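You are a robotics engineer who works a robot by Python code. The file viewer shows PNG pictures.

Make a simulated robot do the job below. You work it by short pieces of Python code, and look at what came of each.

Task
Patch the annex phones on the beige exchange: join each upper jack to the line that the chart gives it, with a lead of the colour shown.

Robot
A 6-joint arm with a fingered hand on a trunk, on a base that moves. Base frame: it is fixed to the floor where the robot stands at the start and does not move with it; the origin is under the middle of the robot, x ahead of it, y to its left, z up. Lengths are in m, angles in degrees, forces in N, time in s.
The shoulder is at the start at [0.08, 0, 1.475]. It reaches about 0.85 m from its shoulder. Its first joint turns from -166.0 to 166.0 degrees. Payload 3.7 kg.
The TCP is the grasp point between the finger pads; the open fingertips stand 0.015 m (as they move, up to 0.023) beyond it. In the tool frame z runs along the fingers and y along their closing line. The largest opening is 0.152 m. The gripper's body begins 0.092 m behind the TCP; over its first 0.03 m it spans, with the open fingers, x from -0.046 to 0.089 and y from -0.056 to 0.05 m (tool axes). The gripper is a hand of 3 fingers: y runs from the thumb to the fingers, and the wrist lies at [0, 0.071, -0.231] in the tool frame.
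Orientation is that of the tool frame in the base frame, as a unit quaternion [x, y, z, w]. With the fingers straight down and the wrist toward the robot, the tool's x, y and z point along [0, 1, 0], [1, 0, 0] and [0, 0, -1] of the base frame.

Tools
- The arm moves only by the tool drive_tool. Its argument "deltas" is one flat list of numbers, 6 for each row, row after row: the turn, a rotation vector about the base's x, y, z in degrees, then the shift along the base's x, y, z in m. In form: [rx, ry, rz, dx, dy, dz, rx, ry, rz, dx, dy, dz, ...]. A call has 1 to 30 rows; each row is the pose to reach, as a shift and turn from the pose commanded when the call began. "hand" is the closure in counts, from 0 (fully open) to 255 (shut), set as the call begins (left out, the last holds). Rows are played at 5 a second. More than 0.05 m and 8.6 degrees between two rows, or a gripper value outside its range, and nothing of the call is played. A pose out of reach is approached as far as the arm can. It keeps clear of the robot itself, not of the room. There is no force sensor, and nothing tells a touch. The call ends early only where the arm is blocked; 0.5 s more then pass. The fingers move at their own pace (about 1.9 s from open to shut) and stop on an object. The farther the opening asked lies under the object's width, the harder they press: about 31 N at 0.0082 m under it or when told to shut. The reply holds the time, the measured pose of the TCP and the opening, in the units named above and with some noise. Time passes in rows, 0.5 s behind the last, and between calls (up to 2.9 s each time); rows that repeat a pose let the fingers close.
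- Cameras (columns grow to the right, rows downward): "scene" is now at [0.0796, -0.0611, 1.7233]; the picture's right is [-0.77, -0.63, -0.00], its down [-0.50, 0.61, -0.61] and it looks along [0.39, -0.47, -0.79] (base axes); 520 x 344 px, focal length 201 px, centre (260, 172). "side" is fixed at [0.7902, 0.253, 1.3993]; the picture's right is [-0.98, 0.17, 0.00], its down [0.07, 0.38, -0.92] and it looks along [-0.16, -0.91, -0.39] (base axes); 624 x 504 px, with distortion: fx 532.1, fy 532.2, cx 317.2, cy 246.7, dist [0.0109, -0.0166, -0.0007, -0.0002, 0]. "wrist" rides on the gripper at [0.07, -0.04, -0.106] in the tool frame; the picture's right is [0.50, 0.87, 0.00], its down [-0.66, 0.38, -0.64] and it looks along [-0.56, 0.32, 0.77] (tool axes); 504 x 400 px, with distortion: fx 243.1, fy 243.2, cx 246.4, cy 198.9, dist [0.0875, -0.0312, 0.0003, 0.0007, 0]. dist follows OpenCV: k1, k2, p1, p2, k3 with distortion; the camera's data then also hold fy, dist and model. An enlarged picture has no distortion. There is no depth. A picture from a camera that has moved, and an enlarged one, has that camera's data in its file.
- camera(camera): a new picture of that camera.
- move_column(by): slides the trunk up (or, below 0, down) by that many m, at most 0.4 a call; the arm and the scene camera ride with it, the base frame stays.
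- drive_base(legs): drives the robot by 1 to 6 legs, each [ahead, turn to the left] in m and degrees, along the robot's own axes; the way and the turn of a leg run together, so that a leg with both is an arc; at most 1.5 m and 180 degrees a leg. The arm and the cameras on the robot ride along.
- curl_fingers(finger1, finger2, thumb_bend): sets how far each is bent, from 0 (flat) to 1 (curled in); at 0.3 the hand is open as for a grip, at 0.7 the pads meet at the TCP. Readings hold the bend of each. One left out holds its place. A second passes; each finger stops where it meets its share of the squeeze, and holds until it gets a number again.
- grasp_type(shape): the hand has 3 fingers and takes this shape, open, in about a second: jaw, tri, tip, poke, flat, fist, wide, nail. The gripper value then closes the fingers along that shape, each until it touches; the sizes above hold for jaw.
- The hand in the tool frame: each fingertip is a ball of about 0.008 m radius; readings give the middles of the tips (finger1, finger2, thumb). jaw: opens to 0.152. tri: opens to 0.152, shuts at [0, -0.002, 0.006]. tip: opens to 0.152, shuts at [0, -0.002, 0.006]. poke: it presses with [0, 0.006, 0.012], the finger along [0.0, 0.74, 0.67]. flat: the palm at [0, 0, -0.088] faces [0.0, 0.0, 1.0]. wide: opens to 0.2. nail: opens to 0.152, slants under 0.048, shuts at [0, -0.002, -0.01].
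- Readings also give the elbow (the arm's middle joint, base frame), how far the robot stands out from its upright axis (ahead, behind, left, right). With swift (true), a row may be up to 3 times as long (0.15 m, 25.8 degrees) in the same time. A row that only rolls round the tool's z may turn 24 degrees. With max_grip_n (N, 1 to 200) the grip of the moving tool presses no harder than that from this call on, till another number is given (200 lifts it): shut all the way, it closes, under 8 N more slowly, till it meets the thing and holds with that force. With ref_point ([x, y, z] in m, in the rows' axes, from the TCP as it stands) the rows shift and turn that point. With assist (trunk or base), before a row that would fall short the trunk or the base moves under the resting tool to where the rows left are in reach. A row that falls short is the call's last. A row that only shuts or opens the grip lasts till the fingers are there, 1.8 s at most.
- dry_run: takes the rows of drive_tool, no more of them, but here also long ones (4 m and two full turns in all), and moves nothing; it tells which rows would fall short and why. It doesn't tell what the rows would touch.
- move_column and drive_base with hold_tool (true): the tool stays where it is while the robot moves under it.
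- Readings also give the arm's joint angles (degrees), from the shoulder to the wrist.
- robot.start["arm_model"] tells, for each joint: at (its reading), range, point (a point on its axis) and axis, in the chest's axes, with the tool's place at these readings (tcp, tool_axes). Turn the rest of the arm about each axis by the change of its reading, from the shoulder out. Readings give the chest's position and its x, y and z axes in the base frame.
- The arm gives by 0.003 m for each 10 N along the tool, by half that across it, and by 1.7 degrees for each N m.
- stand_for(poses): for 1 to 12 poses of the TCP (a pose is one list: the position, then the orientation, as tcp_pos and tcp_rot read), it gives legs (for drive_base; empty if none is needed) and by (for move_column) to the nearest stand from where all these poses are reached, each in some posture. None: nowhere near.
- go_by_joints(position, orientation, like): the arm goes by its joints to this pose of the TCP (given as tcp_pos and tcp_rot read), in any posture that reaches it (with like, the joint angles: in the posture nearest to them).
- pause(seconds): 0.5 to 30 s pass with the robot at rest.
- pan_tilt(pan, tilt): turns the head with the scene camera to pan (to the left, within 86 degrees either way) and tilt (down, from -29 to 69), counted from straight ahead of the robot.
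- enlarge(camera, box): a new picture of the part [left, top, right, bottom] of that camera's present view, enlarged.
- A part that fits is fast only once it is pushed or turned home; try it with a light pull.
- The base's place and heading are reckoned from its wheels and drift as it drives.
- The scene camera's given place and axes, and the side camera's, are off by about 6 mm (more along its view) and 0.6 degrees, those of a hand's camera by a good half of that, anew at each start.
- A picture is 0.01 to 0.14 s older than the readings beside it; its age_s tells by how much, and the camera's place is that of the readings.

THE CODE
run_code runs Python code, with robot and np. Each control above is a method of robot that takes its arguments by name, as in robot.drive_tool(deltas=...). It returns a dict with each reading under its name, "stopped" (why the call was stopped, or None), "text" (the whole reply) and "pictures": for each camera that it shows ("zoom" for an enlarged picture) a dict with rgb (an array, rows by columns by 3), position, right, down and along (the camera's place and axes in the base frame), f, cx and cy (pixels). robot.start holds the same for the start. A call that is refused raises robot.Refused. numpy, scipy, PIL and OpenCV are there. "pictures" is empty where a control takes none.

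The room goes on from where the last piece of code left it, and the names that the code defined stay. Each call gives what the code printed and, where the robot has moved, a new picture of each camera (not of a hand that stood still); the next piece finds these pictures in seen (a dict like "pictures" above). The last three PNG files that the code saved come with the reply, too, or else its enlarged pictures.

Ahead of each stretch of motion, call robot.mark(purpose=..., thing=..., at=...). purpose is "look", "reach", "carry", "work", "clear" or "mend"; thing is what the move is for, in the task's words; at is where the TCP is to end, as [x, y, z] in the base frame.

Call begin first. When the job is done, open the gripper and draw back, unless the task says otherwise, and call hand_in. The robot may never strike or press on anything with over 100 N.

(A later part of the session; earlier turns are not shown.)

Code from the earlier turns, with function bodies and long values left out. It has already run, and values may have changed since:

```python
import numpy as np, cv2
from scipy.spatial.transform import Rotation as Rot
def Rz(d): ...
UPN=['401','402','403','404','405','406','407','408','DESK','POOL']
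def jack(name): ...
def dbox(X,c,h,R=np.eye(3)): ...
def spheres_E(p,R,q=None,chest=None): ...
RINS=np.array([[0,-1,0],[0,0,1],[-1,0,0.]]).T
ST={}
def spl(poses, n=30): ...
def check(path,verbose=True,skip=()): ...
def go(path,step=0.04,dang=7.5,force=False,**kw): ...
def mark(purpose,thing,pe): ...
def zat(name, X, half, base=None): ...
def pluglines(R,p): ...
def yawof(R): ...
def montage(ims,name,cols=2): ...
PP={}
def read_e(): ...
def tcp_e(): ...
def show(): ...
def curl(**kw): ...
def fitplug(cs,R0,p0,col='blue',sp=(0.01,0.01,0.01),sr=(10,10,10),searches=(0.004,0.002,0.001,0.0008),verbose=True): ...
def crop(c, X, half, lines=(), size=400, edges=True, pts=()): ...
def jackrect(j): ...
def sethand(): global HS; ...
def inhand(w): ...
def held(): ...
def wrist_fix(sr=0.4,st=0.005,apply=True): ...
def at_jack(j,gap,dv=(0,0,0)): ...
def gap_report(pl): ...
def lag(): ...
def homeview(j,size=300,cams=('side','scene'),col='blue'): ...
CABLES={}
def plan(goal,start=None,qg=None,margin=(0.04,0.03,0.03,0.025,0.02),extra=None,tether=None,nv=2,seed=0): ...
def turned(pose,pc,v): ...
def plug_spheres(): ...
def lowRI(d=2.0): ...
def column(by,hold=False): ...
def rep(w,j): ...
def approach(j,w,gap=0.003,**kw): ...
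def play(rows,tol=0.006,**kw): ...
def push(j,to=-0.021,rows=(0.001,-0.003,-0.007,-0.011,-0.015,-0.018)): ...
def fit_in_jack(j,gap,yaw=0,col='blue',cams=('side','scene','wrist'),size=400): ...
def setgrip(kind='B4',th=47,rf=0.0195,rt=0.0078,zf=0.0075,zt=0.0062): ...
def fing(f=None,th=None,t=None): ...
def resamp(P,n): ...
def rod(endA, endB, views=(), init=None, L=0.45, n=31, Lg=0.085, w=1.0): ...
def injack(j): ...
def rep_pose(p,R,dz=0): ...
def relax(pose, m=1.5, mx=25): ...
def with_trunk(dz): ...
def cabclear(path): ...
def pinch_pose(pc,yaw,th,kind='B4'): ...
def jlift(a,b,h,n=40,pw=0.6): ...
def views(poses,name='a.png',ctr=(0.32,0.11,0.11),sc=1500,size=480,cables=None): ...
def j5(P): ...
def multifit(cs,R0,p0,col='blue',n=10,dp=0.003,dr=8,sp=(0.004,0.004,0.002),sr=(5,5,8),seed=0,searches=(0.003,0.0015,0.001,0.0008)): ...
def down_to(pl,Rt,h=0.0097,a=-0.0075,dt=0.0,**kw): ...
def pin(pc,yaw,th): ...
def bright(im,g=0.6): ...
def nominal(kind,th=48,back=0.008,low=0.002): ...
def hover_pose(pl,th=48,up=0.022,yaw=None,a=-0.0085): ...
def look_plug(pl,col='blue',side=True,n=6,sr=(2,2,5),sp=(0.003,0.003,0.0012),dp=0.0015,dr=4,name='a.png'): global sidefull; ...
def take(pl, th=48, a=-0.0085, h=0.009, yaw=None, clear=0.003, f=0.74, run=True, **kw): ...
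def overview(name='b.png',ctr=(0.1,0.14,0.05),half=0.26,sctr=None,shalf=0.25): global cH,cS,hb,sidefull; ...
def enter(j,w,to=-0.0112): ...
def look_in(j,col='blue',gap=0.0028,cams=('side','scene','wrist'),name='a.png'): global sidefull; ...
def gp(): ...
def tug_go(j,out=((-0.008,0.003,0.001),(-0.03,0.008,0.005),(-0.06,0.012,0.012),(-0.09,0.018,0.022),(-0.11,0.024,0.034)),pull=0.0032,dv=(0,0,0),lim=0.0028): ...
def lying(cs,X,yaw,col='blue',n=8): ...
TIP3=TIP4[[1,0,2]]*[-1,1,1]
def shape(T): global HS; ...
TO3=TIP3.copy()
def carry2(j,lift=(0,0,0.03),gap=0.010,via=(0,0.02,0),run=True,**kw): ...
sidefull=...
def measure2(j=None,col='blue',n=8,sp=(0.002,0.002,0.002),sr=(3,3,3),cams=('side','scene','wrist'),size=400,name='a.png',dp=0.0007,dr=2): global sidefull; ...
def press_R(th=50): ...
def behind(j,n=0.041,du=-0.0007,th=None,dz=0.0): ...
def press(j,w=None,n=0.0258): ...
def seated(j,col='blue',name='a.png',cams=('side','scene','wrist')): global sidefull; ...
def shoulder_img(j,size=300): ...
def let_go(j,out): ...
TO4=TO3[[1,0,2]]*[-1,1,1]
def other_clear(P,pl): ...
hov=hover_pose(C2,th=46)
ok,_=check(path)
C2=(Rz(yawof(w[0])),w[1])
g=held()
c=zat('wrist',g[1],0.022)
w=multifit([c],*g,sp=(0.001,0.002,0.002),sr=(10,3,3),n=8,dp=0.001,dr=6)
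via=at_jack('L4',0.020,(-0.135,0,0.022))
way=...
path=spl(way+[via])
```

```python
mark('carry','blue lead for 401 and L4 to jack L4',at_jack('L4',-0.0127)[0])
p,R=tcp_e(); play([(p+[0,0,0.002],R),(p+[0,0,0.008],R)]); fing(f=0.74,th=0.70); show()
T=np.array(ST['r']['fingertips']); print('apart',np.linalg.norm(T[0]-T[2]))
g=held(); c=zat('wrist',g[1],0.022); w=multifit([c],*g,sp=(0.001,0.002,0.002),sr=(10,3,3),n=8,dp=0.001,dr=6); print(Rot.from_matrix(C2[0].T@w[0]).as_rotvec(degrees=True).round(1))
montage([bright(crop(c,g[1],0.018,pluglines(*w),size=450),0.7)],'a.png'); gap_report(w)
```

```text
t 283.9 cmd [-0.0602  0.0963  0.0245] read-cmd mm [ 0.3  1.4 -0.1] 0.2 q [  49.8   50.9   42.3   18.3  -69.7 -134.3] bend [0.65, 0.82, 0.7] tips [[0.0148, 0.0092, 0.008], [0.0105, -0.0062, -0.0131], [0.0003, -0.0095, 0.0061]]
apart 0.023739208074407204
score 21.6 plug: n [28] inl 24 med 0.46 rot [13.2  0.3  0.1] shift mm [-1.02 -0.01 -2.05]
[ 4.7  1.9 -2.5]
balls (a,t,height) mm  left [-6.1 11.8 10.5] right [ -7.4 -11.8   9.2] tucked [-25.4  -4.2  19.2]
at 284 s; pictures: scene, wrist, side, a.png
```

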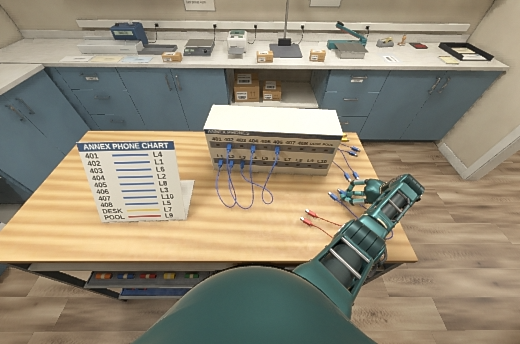

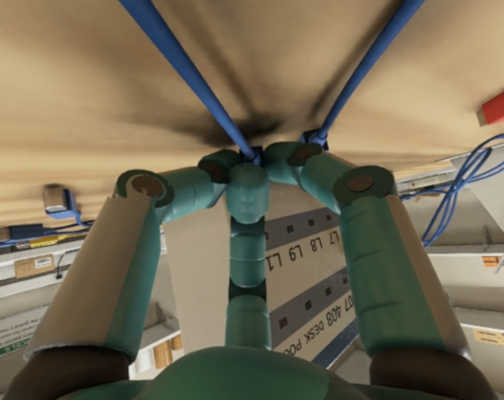

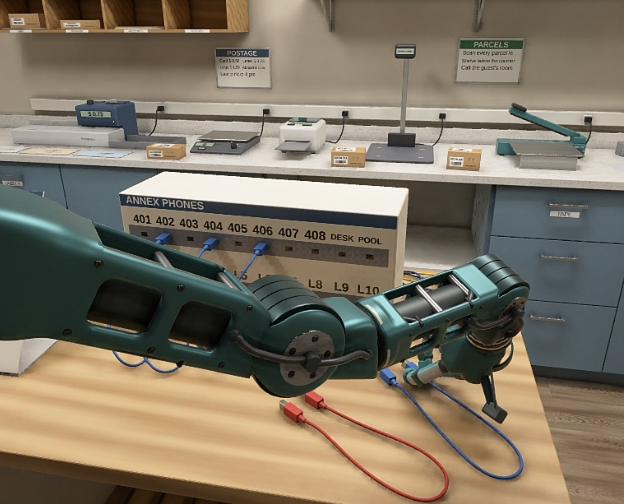

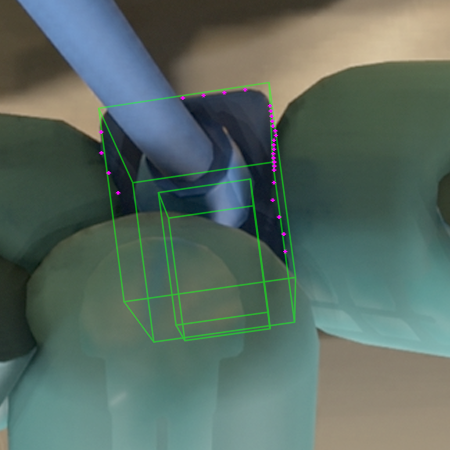

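```python
inhand(w); via=at_jack('L4',0.022,(-0.135,0,0.022))
way=[pinch_pose([-0.045,0.10,0.055],-43,48),turned(pinch_pose([0.02,0.10,0.13],-62,58),np.array([0.02,0.10,0.13]),[0,-15,0]),at_jack('L4',0.035,(-0.185,0,0.055))]
path=spl(way+[via]); go(path,step=0.035); show(); wrist_fix(); overview(ctr=(0.12,0.14,0.03),half=0.24,shalf=0.22)
w=measure2('L4',sp=(0.003,0.003,0.003),sr=(6,6,6),dp=0.0015,dr=5,n=10)
```

```text
ok qmin [  39.   35.   43.   18. -110. -134.] qmax [ 50.  51.  86.  60. -70. -53.] end [  39.   35.   53.   60. -102.  -53.] jump 1.7 {'table': 12, 'exch': 47, 'chart': 378, 'plugs': 57}
t 288.1 cmd [0.1701 0.0563 0.0799] read-cmd mm [ 1.8  0.9 -1.5] 0.2 q [  38.8   35.3   52.5   60.3 -101.8  -53.7] bend [0.65, 0.82, 0.7] tips [[0.0148, 0.0092, 0.008], [0.0105, -0.0062, -0.0131], [0.0003, -0.0095, 0.0061]]
face: n 12 inl 11 med 0.65 rot [ 0.08 -0.18  0.14] shift mm [ 2.85  0.79 -1.43]
face: n 70 inl 70 med 0.52 rot [ 0.03  0.02 -0.01] shift mm [ 0.48  1.16 -0.15]
face: n 70 inl 70 med 0.51 rot [ 0.03  0.02 -0.01] shift mm [ 0.47  1.16 -0.15]
score 49.8 plug: n [11, 39, 13] inl 55 med 0.43 rot [-1.7 -2.  -0.7] shift mm [ 1.69 -0.23  0.07]
   tip-jack [-132.7    21.19   19.85] angles [-1.5 -1.8 -0.8]
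   pinch in plug [[-8.0, 12.1, 2.7], [-8.9, -11.6, 2.6]]
at 288 s; pictures: scene, wrist, side, b.png, a.png
```

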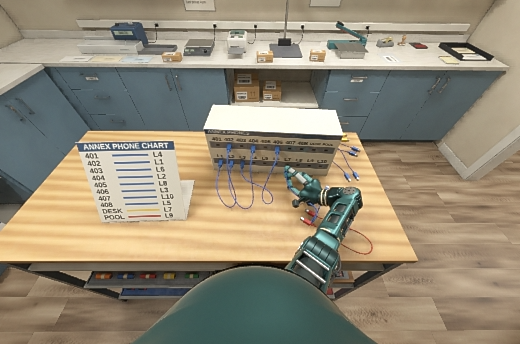

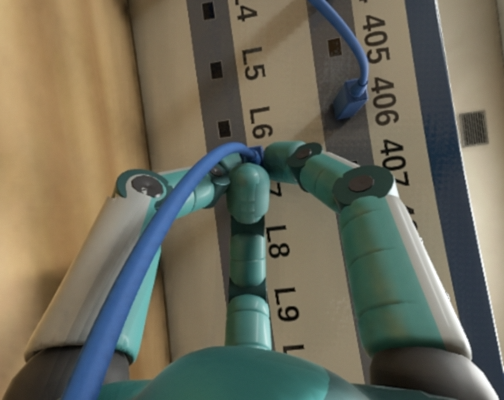

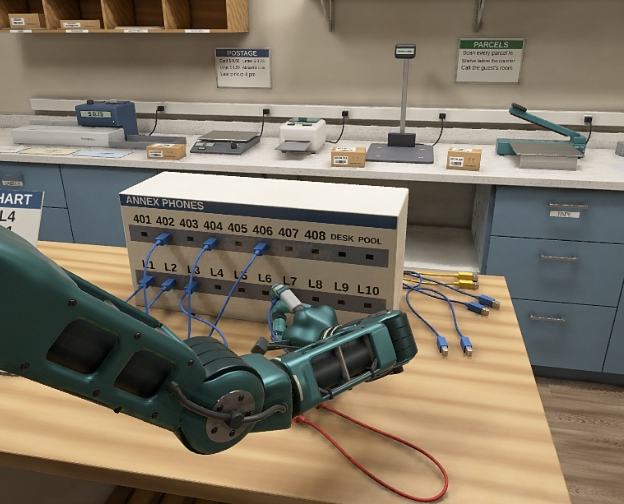

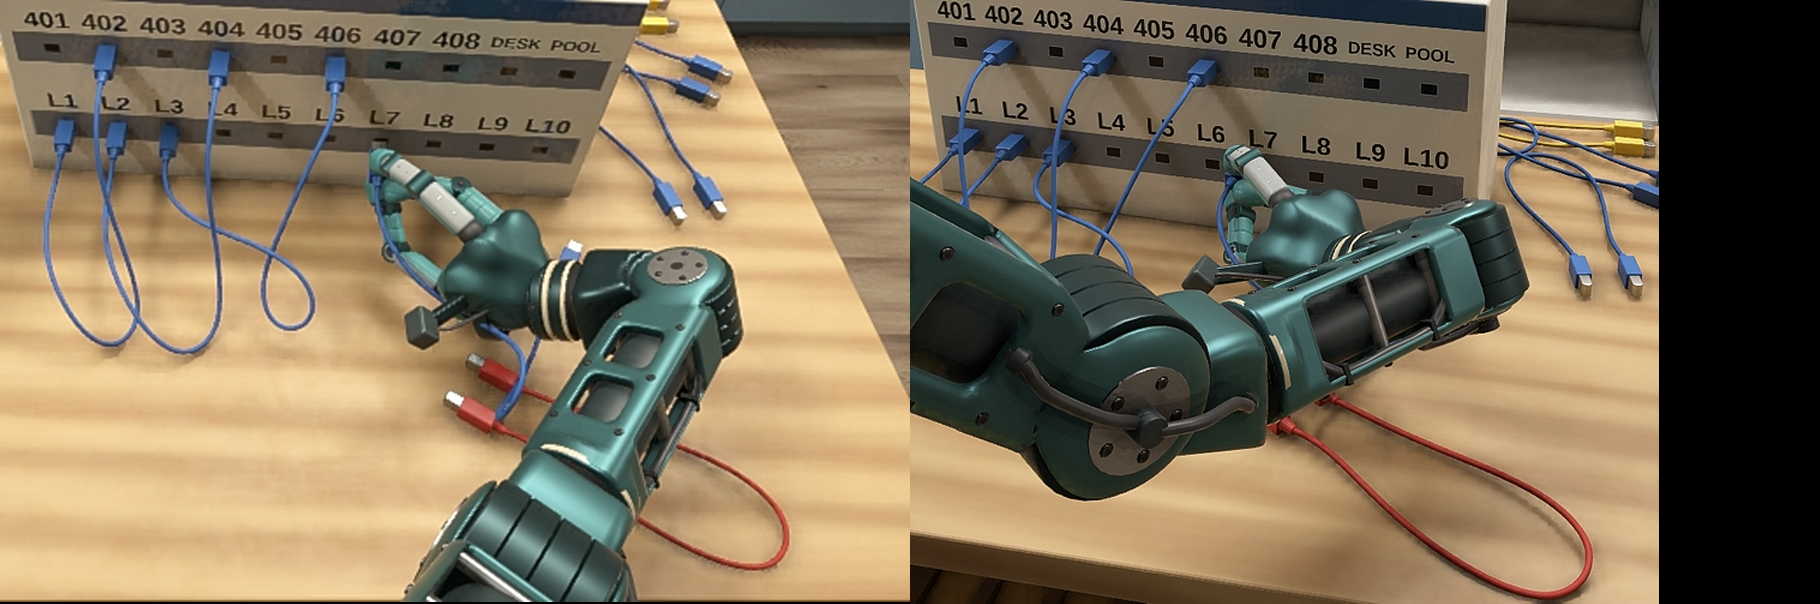

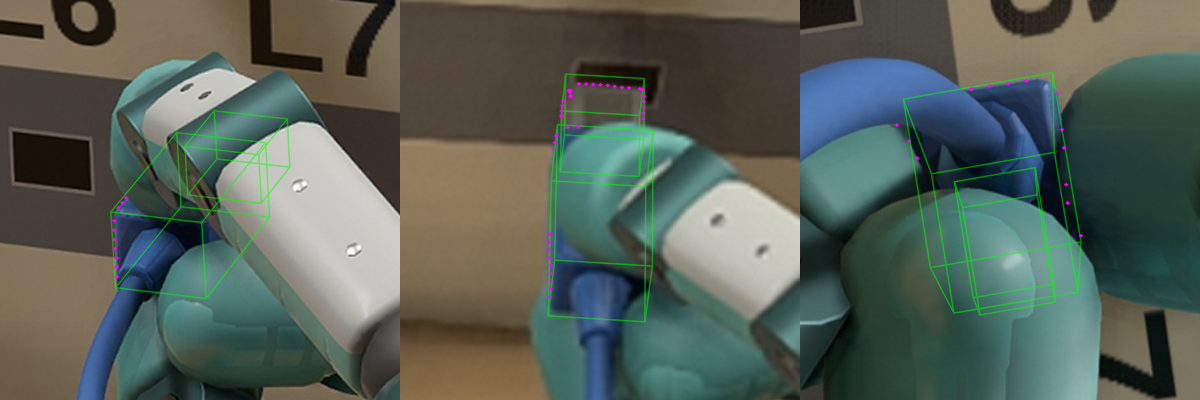

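```python
inhand(w); ST['RI']=lowRI(1)
print(rep_pose(*at_jack('L4',-0.0127)))
path=spl([at_jack('L4',0.016,(-0.09,0,0.008)),at_jack('L4',0.012,(-0.02,0,0.001)),at_jack('L4',0.005)])
ok,best=check(path)
if ok and best['table']>0.002:
    go(path,step=0.025,dang=5); show(); wrist_fix(); overview(ctr=(0.22,0.14,0.03),half=0.22,shalf=0.2)
    w=measure2('L4')
```

```text
('OK', [23, 30, 56, 63, -89, -48], [10, 14, 245, 33, -6])
ok qmin [  24.   27.   52.   60. -102.  -54.] qmax [ 39.  35.  63.  63. -91. -45.] end [ 24.  27.  62.  63. -91. -45.] jump 0.6 {'table': 10, 'exch': 31, 'chart': 243, 'plugs': 33}
ok qmin [  24.   27.   52.   60. -102.  -54.] qmax [ 39.  35.  63.  63. -91. -45.] end [ 24.  27.  62.  63. -91. -45.] jump 0.6 {'table': 10, 'exch': 31, 'chart': 243, 'plugs': 33}
t 289.8 cmd [0.305  0.0406 0.0583] read-cmd mm [-0.1 -1.5  1. ] 0.2 q [ 23.7  26.9  62.2  62.9 -90.9 -45.5] bend [0.65, 0.82, 0.7] tips [[0.0148, 0.0092, 0.008], [0.0105, -0.0062, -0.0131], [0.0003, -0.0095, 0.0061]]
face: n 11 inl 10 med 0.53 rot [-0.16  0.06 -0.04] shift mm [-0.04  0.36  0.21]
face: n 80 inl 77 med 0.67 rot [ 0.02  0.01 -0.  ] shift mm [0.44 0.4  0.06]
face: n 80 inl 77 med 0.66 rot [ 0.02  0.01 -0.  ] shift mm [0.44 0.4  0.05]
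score 34.9 plug: n [14, 27] inl 40 med 0.49 rot [ 5.6 -2.8  6.7] shift mm [ 3.25  0.5  -1.08]
   tip-jack [-0.86  1.85  4.09] angles [ 3.5 -3.2  6.6]
   pinch in plug [[-10.1, 12.9, 3.4], [-13.6, -10.5, 4.8]]
at 290 s; pictures: scene, wrist, side, b.png, a.png
```

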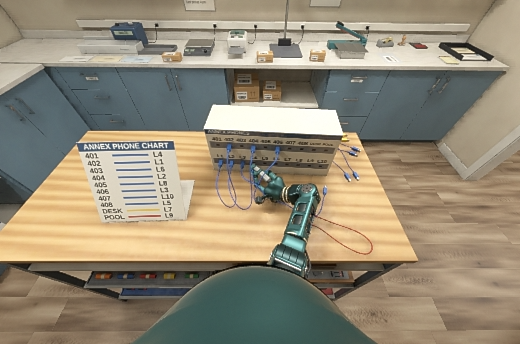

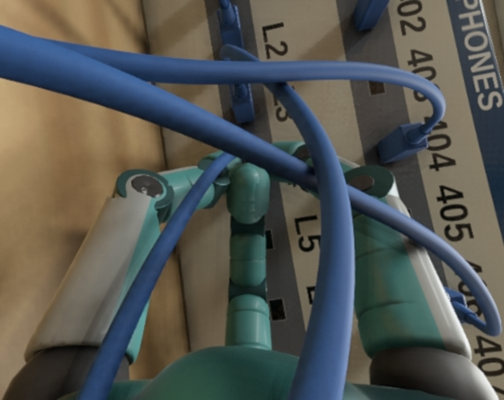

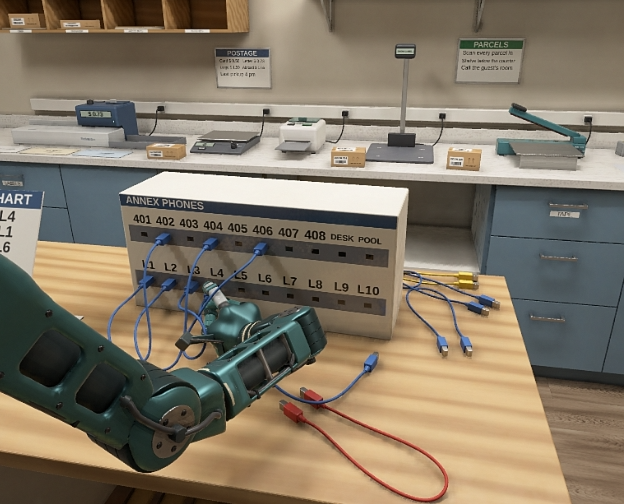

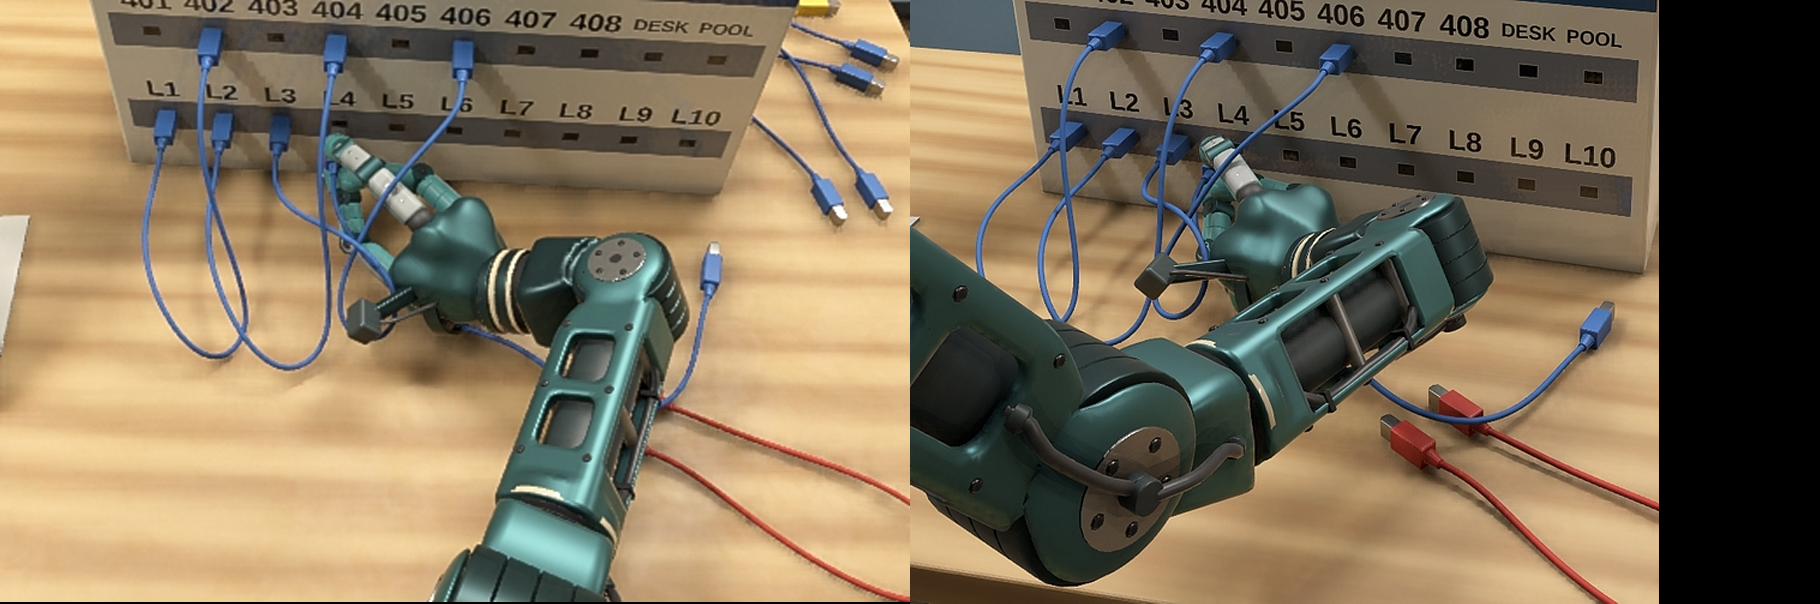

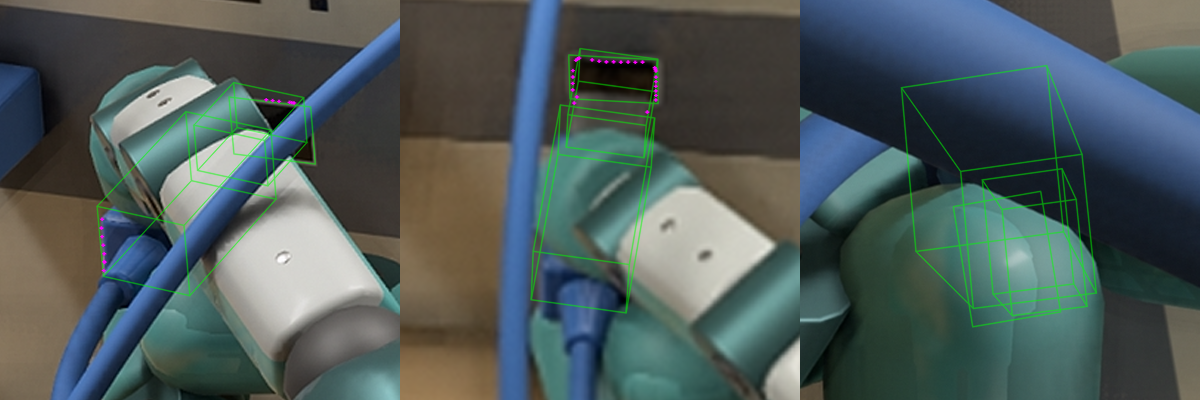

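```python
cs=ST['cs'][:2]; g=held(); rep(g,'L4'); X=g[1]+g[0][:,0]*0.008
w=fitplug(cs,*g,sp=(0.001,0.001,0.001),sr=(1,1,1),searches=(0.001,0.0008)); rep(w,'L4')
montage([bright(crop(c,X,0.026,pluglines(*g)+jackrect('L4'),size=520,edges=False),0.7) for c in cs]+[bright(crop(c,X,0.026,pluglines(*w),size=520),0.7) for c in cs],'a.png',cols=2)
```

```text
tip-jack [-0.15  5.33  0.65] angles [-0.1 -0.   0.2]
plug: n [9, 25] inl 33 med 0.6 rot [ 0.6  0.5 -1. ] shift mm [ 0.77 -0.71  0.11]
   tip-jack [-0.06  4.59 -0.53] angles [ 0.5  0.4 -0.8]
at 290 s; pictures: a.png
```

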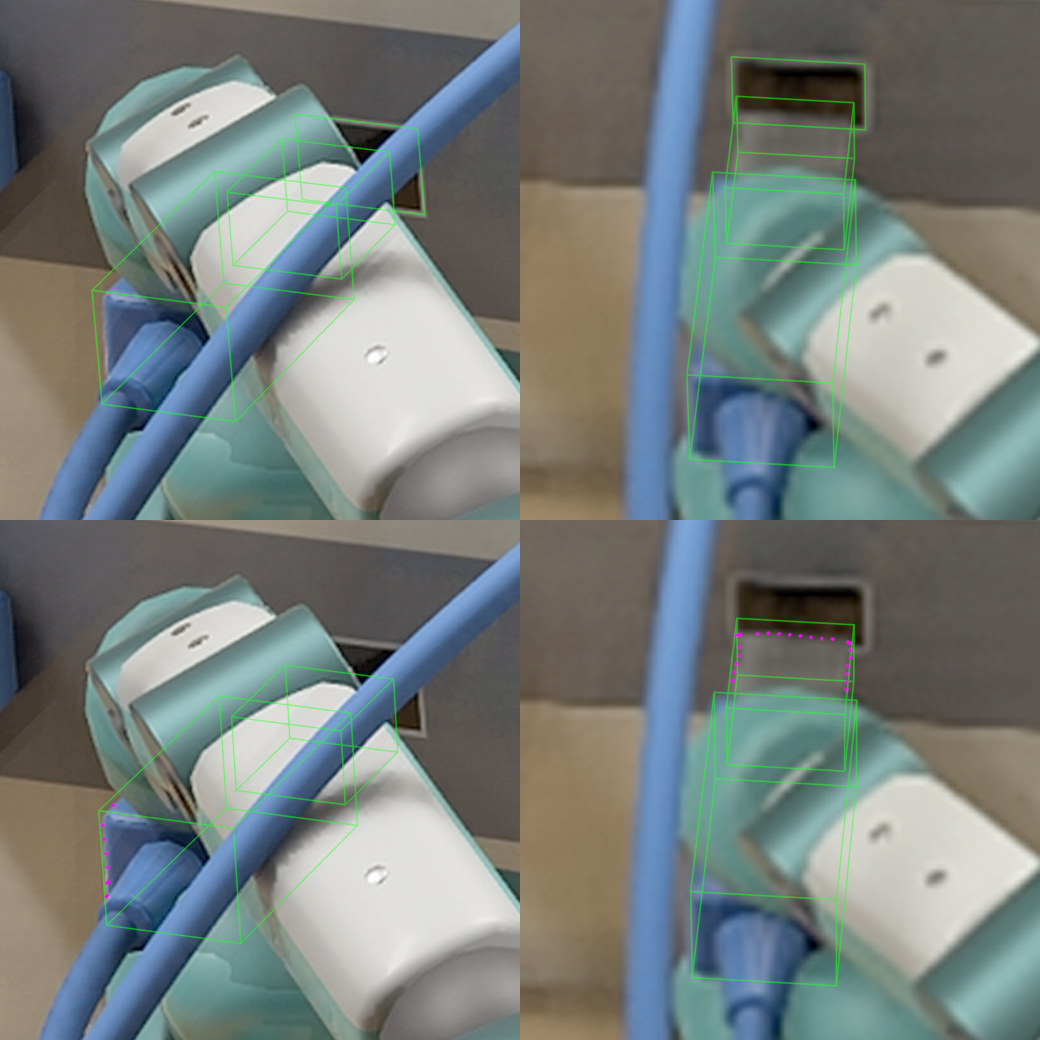

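```python
def enter(j,w,to=-0.0100):
    inhand(w); mark('work',ST.get('what','blue lead')+' into jack '+j,at_jack(j,-0.0127)[0])
    n0=read_e()[0][1]-tcp_e()[0][1]
    play([at_jack(j,g) for g in (0.0025,0.0,-0.003,-0.007,to)],tol=0.012); lag()
    d=read_e()[0][1]-tcp_e()[0][1]-n0; print('held back mm',round(d*1e3,1)); return d
d=enter('L4',w)
if d<0.005:
    behind('L4',du=-0.0003); wrist_fix(); w=look_in('L4',gap=0.0055,cams=('side','scene')); print('pinch-jack',((tcp_e()[0]+tcp_e()[1]@gp()-jack('L4'))*1e3).round(1))
```

```text
lag mm [-0.9  1.8  0.2] rot [ 0.1 -0.1  0.2] tips [[0.0148, 0.0092, 0.008], [0.0105, -0.0062, -0.0131], [0.0003, -0.0095, 0.0061]]
held back mm 2.7
back mm [ 3.1 15.9  1.1] turn [0. 0. 0.]
lag mm [-1.  -2.4  0.7] rot [ 0.3 -0.  -0. ] tips [[0.0214, 0.0127, 0.0059], [0.0088, -0.0042, -0.0119], [0.0, -0.0155, 0.0057]]
face: n 10 inl 9 med 0.45 rot [ 0.36 -0.1   0.03] shift mm [-1.2  -0.81  0.8 ]
face: n 75 inl 75 med 0.55 rot [ 0.02  0.01 -0.01] shift mm [ 0.47 -0.45  0.4 ]
score 20.9 plug: n [6, 16] inl 22 med 0.36 rot [-1.2 -0.8  1.2] shift mm [ 0.4   1.09 -0.3 ]
   tip-jack [-0.23 -6.7   0.5 ] angles [ 0.6 -0.6  0.7]
   rear-jack [ 0.2 33.3  0.7]
pinch-jack [-1.4 40.2  0. ]
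at 294 s; pictures: scene, wrist, side, a.png
```

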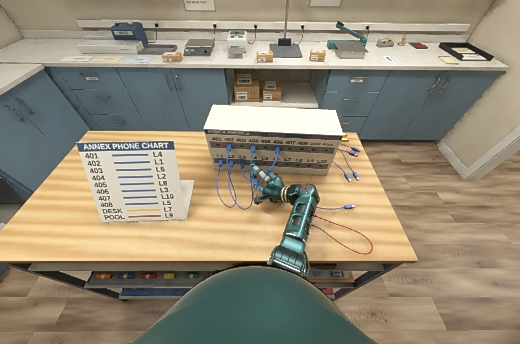

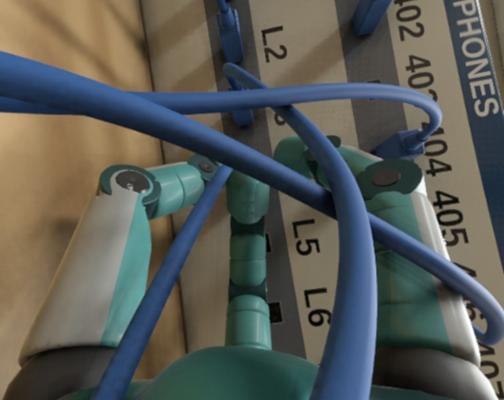

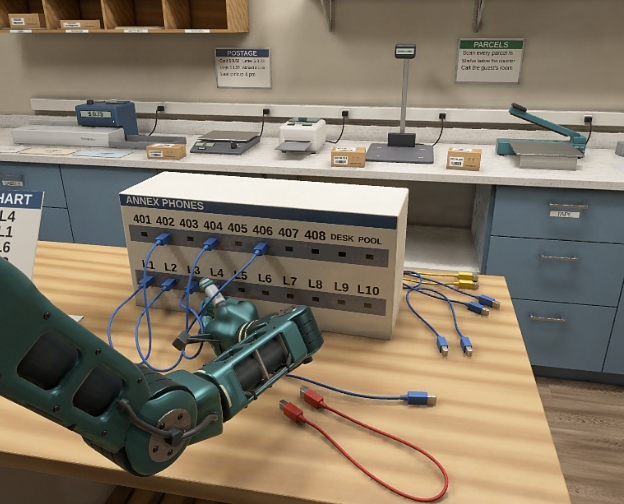

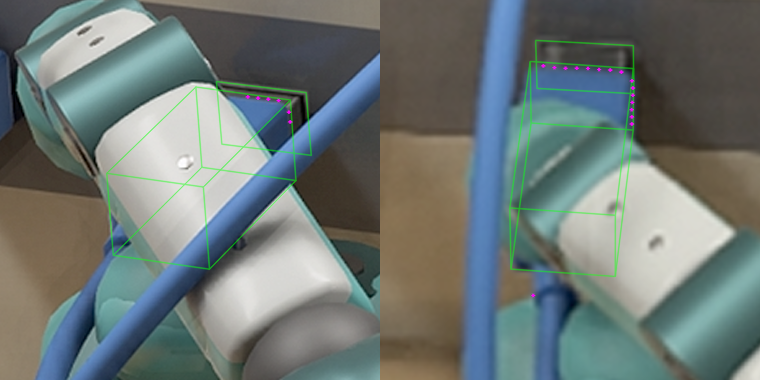

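```python
def light_pull(j,pull=0.0035):
    p,R=tcp_e(); l=read_e()[0][1]-p[1]-ST.get('l0',0); play([(p+[0.001,0.6*l,0],R),(p+[0.001,l+pull,0],R)],tol=0.012); lag()
ST['l0']=-0.001
i0=shoulder_img('L4'); press('L4',w); i1=shoulder_img('L4'); montage([i0,i1],'a.png',cols=4)
```

```text
lag mm [-0.1  3.2  0.7] rot [-0.1 -0.2  0. ] tips [[0.0093, 0.0052, 0.0059], [0.0088, -0.0042, -0.0119], [0.0, -0.0093, 0.0073]]
ok qmin [ 23.  27.  59.  63. -90. -46.] qmax [ 23.  29.  62.  63. -89. -45.] end [ 23.  29.  59.  63. -89. -46.] jump 2.1 {'table': 12, 'exch': 18, 'chart': 242, 'plugs': 29}
lag mm [-1.5  7.9  0.8] rot [-0.4 -0.1  0.6] tips [[0.0093, 0.0052, 0.0059], [0.0088, -0.0042, -0.0119], [-0.0006, -0.0097, 0.0067]]
at 296 s; pictures: scene, wrist, side, a.png
```

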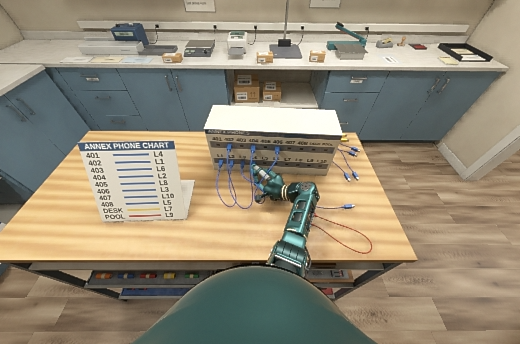

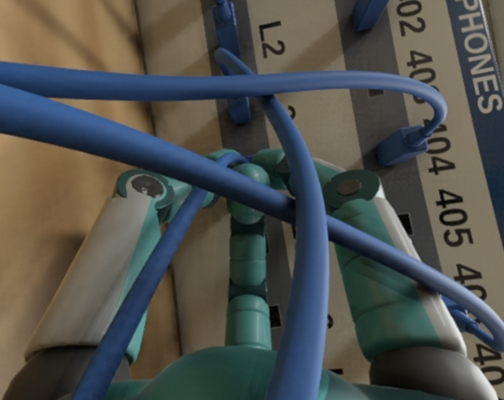

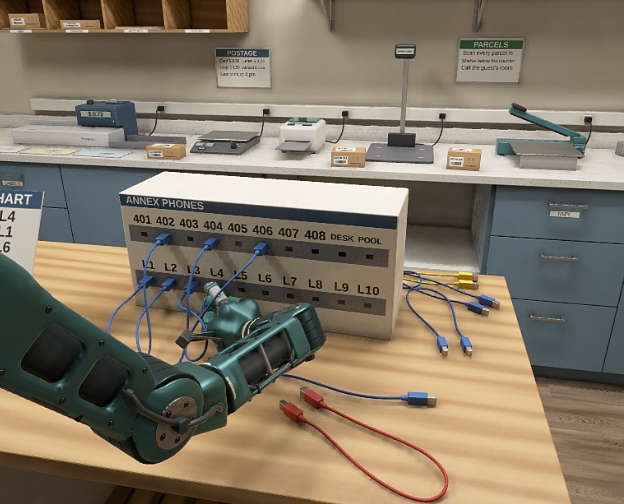

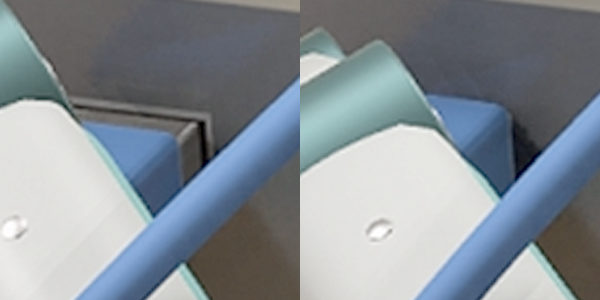

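```python
ST['l0']=0; light_pull('L4',0.003); i2=shoulder_img('L4')
let_go('L4',((-0.008,0.003,0.001),(-0.03,0.008,0.004),(-0.06,0.012,0.008),(-0.095,0.016,0.012),(-0.13,0.02,0.02),(-0.155,0.026,0.035))); show()
overview(ctr=(0.16,0.14,0.03),half=0.24,shalf=0.22)
montage([i1,i2]+homeview('L4',size=300),'a.png',cols=4)
```

```text
lag mm [-1.4 -0.2  0.1] rot [-0.1  0.  -0.1] tips [[0.0093, 0.0052, 0.0059], [0.0088, -0.0042, -0.0119], [0.0, -0.0088, 0.0074]]
t 299.9 cmd [0.1531 0.0637 0.0957] read-cmd mm [-2.9  1.7 -1.5] 0.1 q [  41.5   38.1   49.8   60.9 -105.4  -55.4] bend [0.6, 0.82, 0.66] tips [[0.0239, 0.0139, 0.0063], [0.0088, -0.0042, -0.0119], [0.0001, -0.0156, 0.0058]]
face: n 73 inl 73 med 0.54 rot [ 0.02  0.01 -0.01] shift mm [ 0.33 -0.33  0.37]
face: n 73 inl 73 med 0.53 rot [ 0.02  0.01 -0.01] shift mm [ 0.34 -0.33  0.36]
plug: n [54, 34] inl 78 med 1.08 rot [ 1.9 -2.3  0.8] shift mm [-0.16  0.15 -0.57]
shoulder off the face mm 0.16
at 300 s; pictures: scene, wrist, side, b.png, a.png
```

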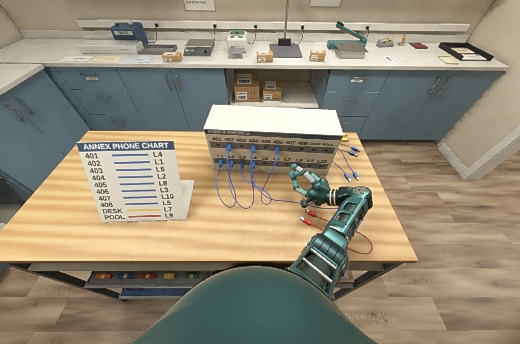

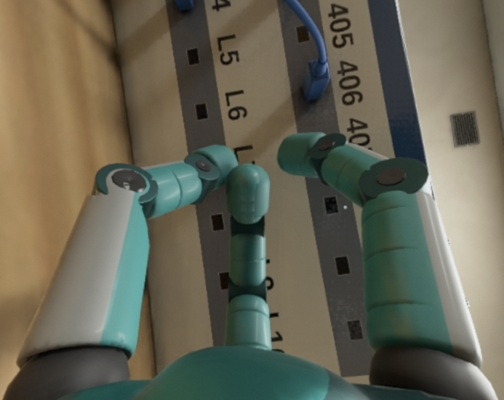

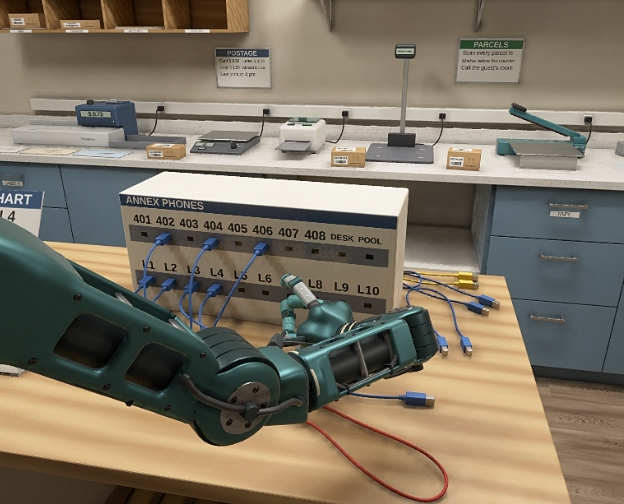

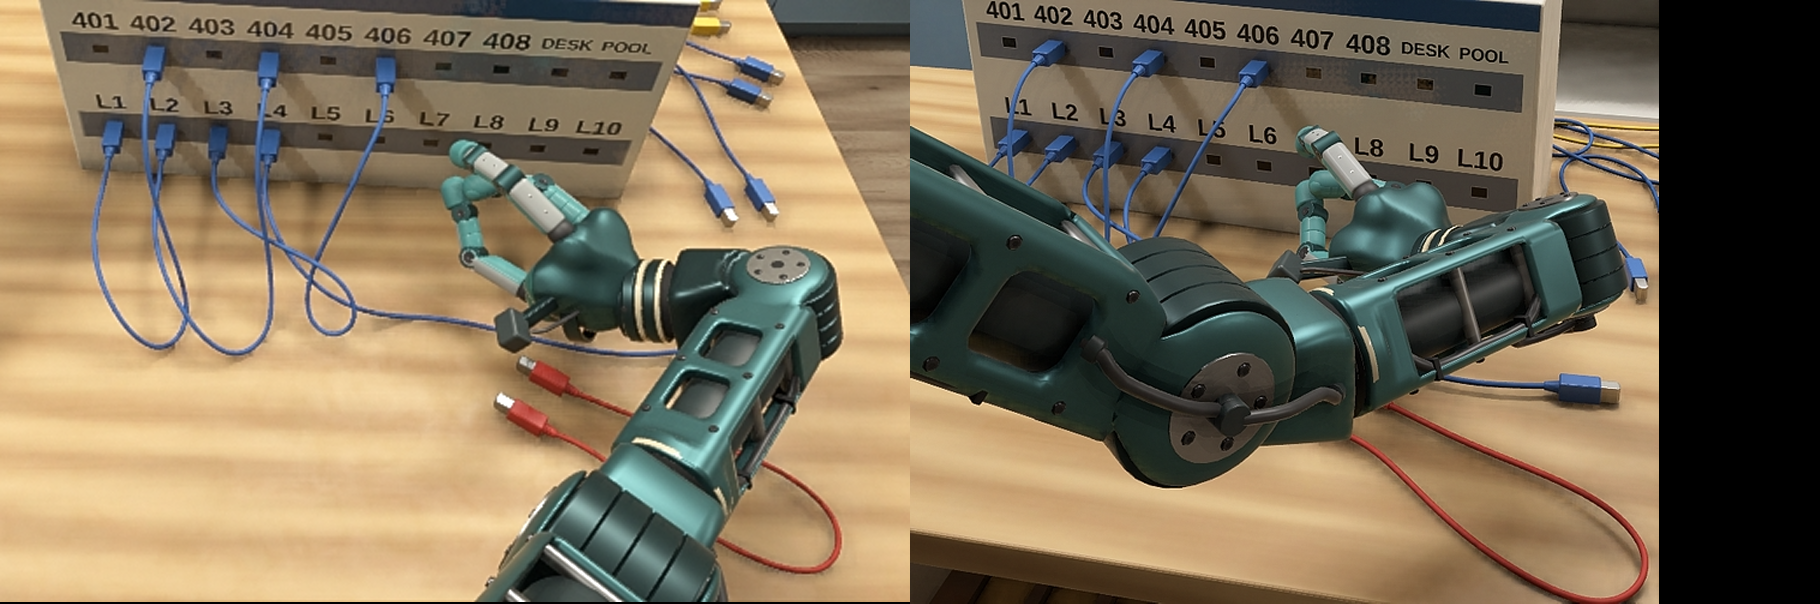

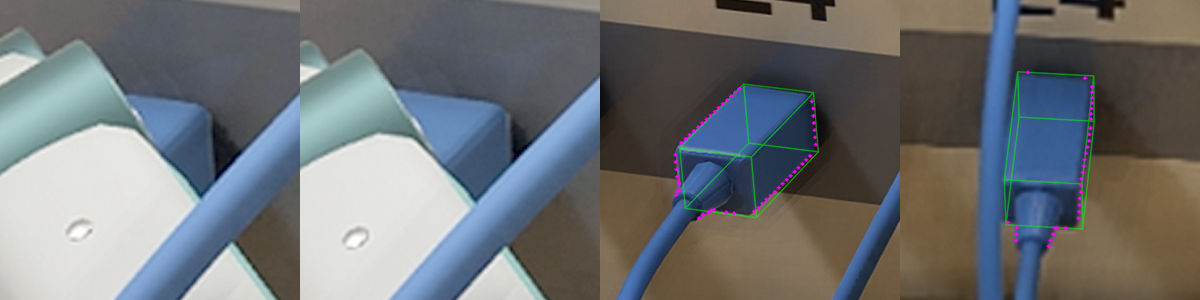

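```python
wrist_fix()
X=sidefull.on(415,399,0.007); print(X)
ws=lying([zat('side',X,0.03,sidefull)],X,183)
shape(TO3)
for w_ in ws:
    setgrip('B3',46); print([rep_pose(*hover_pose(w_,th=46,up=u_)) for u_ in (0.002,0.022)])
shape(TIP3); ST['RI']=RINS
for th in (41,50):
    nominal('B3',th); print(th,rep_pose(*at_jack('401',-0.007)),rep_pose(*at_jack('401',0.02,(0,0,0.05))))
sethand(); setgrip('B4',46)
```

```text
face: n 13 inl 12 med 0.65 rot [ 0.08  0.04 -0.22] shift mm [-1.51  1.27 -1.05]
[-0.0553  0.1549  0.007 ]
score 69.3 plug: n [95] inl 85 med 0.82 rot [ 0.  -0.   4.2] shift mm [-0.25 -0.27  0.  ]
edge [-0.0562  0.1547  0.0072] -173.8
score 54.0 plug: n [95] inl 71 med 1.3 rot [ 0. -2.  0.] shift mm [ 1.91  0.   -4.92]
flat [-0.0561  0.1537  0.0063] -174.3
[('OK', [28, 26, 89, -1, -85, 97], [1, 53, 364, 151, 139]), ('OK', [28, 27, 91, -1, -89, 96], [21, 53, 365, 152, 143])]
[('OK', [27, 26, 88, -1, -85, 97], [0, 51, 364, 150, 137]), ('OK', [27, 27, 91, -1, -88, 97], [20, 51, 365, 150, 141])]
41 ('OK', [7, 28, 64, 115, -81, 39], [58, 14, 121, -4, -2]) ('OK', [7, 23, 83, 112, -76, 52], [65, 41, 107, 35, 13])
50 ('OK', [4, 21, 75, 114, -69, 38], [45, 19, 113, -4, -1]) ('OK', [4, 17, 92, 109, -64, 51], [55, 46, 103, 38, 19])
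at 300 s; pictures: a.png
```

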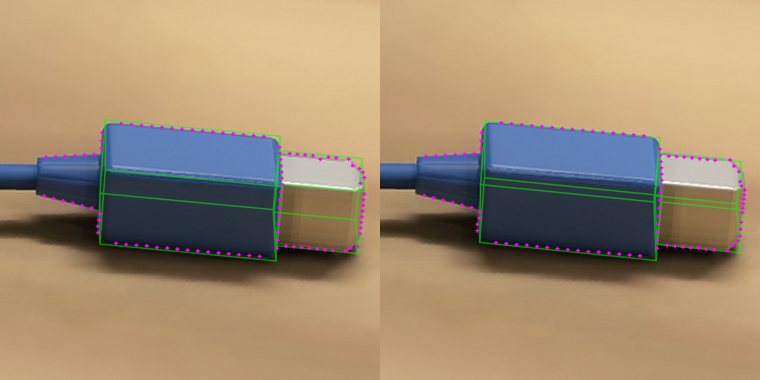

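```python
C1=ws[0]; ST['what']='blue lead from L4'
setgrip('B3',48); shape(TO3); hov=hover_pose(C1,th=48); print(rep_pose(*hov))
p,R=tcp_e(); path=plan(hov,margin=(0.05,0.03,0.03,0.025,0.025)); ok,_=check(path); print(np.array([p for p,R in path])[::8].round(3))
if ok:
    mark('reach','free plug of the blue lead from L4',hover_pose(C1,th=48,up=0.002)[0])
    curl(finger2=0.59); curl(finger1=0.82); sethand(); print(ST['r']['fingertips'])
    go(path); fing(th=0.70); show()
    w=look_plug(C1); gap_report(w)
```

```text
('OK', [27, 26, 92, -3, -87, 96], [21, 54, 362, 149, 138])
plan len 0.25 clear(table,exch,chart,plugs,cables) [ 21.  32. 362.  78.  74.] mid [ 55.  33. 369.  95.  96.] tcp lo [-0.04  0.06  0.04] hi [0.15 0.15 0.09]
ok qmin [  27.   26.   52.   -3. -114.  -52.] qmax [ 42.  37.  96.  61. -87.  96.] end [ 27.  26.  92.  -3. -87.  96.] jump 3.2 {'table': 21, 'exch': 32, 'chart': 362, 'plugs': 80}
[[ 0.148  0.064  0.094]
 [ 0.122  0.06   0.09 ]
 [ 0.096  0.058  0.084]
 [ 0.071  0.059  0.079]
 [ 0.045  0.062  0.079]
 [ 0.021  0.072  0.083]
 [-0.001  0.088  0.083]
 [-0.02   0.11   0.072]
 [-0.036  0.135  0.05 ]]
[[-0.0087, -0.0045, -0.0118], [-0.025, 0.0128, 0.0059], [0.0001, -0.0156, 0.0058]]
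ok qmin [  27.   26.   52.   -3. -114.  -52.] qmax [ 42.  37.  96.  61. -87.  96.] end [ 27.  26.  92.  -3. -87.  96.] jump 3.2 {'table': 17, 'exch': 32, 'chart': 362, 'plugs': 82}
t 307.5 cmd [-0.0416  0.1473  0.0375] read-cmd mm [ 2.8 -0.3  1.1] 0.7 q [ 26.2  26.   92.1  -3.3 -87.5  96.3] bend [0.82, 0.59, 0.7] tips [[-0.0092, -0.0058, -0.0129], [-0.025, 0.0128, 0.0059], [-0.0002, -0.0094, 0.0068]]
score 86.3 plug: n [45, 77] inl 102 med 0.85 rot [1.  0.5 0.9] shift mm [-0.72  0.5  -1.  ]
plug [-0.0562  0.1539  0.0066] yaw -173.5 tilt [-1.   0.1  0. ]
balls (a,t,height) mm  left [-12.9  14.4  28.4] right [-16.7 -18.6  28.3] tucked [-30.6   6.7  38.9]
at 308 s; pictures: scene, wrist, side, a.png
```

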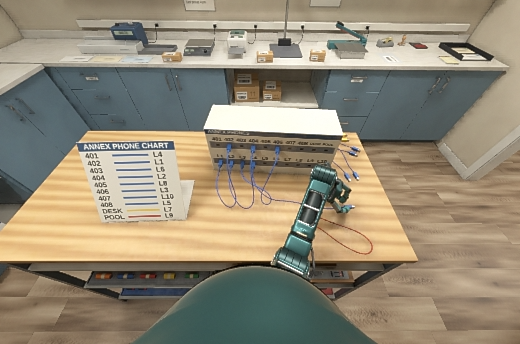

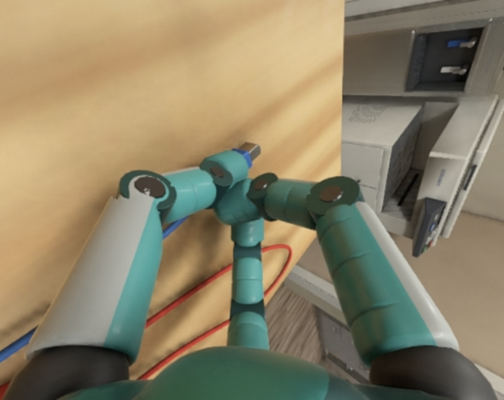

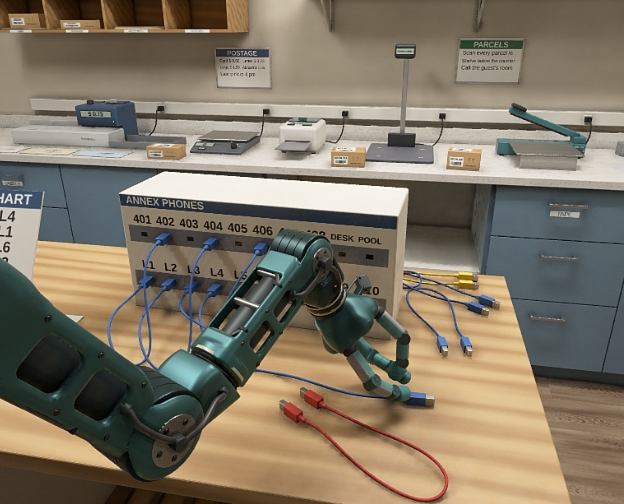

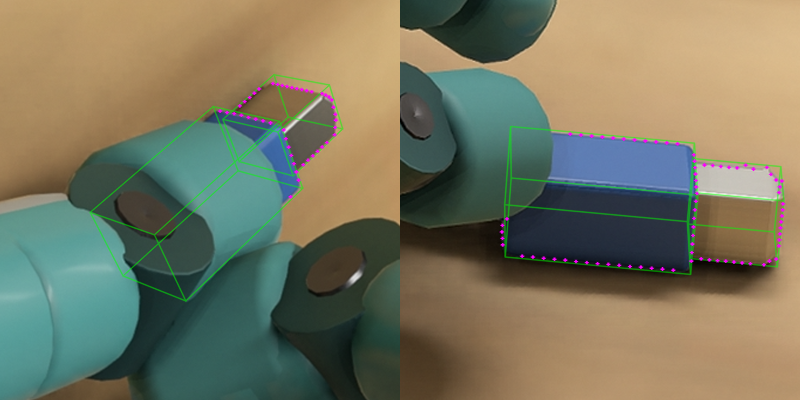

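```python
C1=(Rz(yawof(w[0])),w[1]); take(C1,th=48,h=0.0085,a=-0.008)
mark('carry','blue lead from L4 to jack 401',at_jack('401',-0.0127)[0])
p,R=tcp_e(); play([(p+[0.001,0,0.003],R),(p+[0.004,0,0.012],R)])
if np.linalg.norm(np.diff(np.array(ST['r']['fingertips'])[1:],axis=0))>0.0252: fing(f=0.74,th=0.70)
w=measure2(None,cams=('side','wrist'),sp=(0.003,0.003,0.003),sr=(6,6,6),dp=0.0015,dr=4,n=10); inhand(w)
print(Rot.from_matrix(C1[0].T@w[0]).as_rotvec(degrees=True).round(1))
for j in ('401',):
    for gap in (-0.007,-0.010):
        P=at_jack(j,gap); S=spheres_E(*P); nb=UPN[UPN.index(j)+1]; d=dbox(S[:,:3],jack(nb)+[0,0.0137,0],np.array([0.00715,0.0137,0.00625]))-S[:,3]; i=np.argsort(d)[:3]
        print('    ',j,rep_pose(*P),[(int(k),round(d[k]*1e3,1),((S[k,:3]-jack(nb))*1e3).round().tolist()) for k in i])
```

```text
ok qmin [ 27.  25.  88.  -2. -86.  96.] qmax [ 27.  26.  91.  -2. -83.  96.] end [ 27.  25.  88.  -2. -83.  96.] jump 1.5 {'table': -1, 'exch': 51, 'chart': 363, 'plugs': 149}
lag mm [ 1.3 -1.9  1.7] rot [0.2 0.5 0.1] tips [[-0.0092, -0.0058, -0.0129], [-0.025, 0.0128, 0.0059], [-0.0002, -0.0094, 0.0068]]
balls (a,t,height) mm  left [-8.  14.8  7.2] right [-11.7 -18.3   7.2] tucked [-25.7   7.1  17.7]
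bend [0.82, 0.64, 0.69] [[-0.0092, -0.0058, -0.0129], [-0.0159, 0.0088, 0.0082], [-0.0004, -0.0086, 0.006]]
tips apart 23.4
score 76.1 plug: n [63, 50] inl 102 med 0.97 rot [1.2 1.5 8.2] shift mm [0.22 3.46 0.25]
   pinch in plug [[-7.3, 9.4, 0.3], [-8.3, -14.5, 0.2]]
[1.2 1.5 8.2]
     401 ('OK', [5, 21, 80, 108, -65, 52], [52, 18, 113, -6, -5]) [(7, np.float64(-2.7), [6.0, 33.0, 11.0]), (6, np.float64(-0.8), [-5.0, 33.0, 14.0]), (8, np.float64(1.7), [18.0, 33.0, 9.0])]
     401 ('OK', [5, 22, 80, 108, -65, 51], [53, 15, 114, -6, -4]) [(7, np.float64(-4.6), [6.0, 30.0, 11.0]), (6, np.float64(-2.2), [-5.0, 30.0, 14.0]), (8, np.float64(0.6), [18.0, 30.0, 9.0])]
at 311 s; pictures: scene, wrist, side, a.png
```

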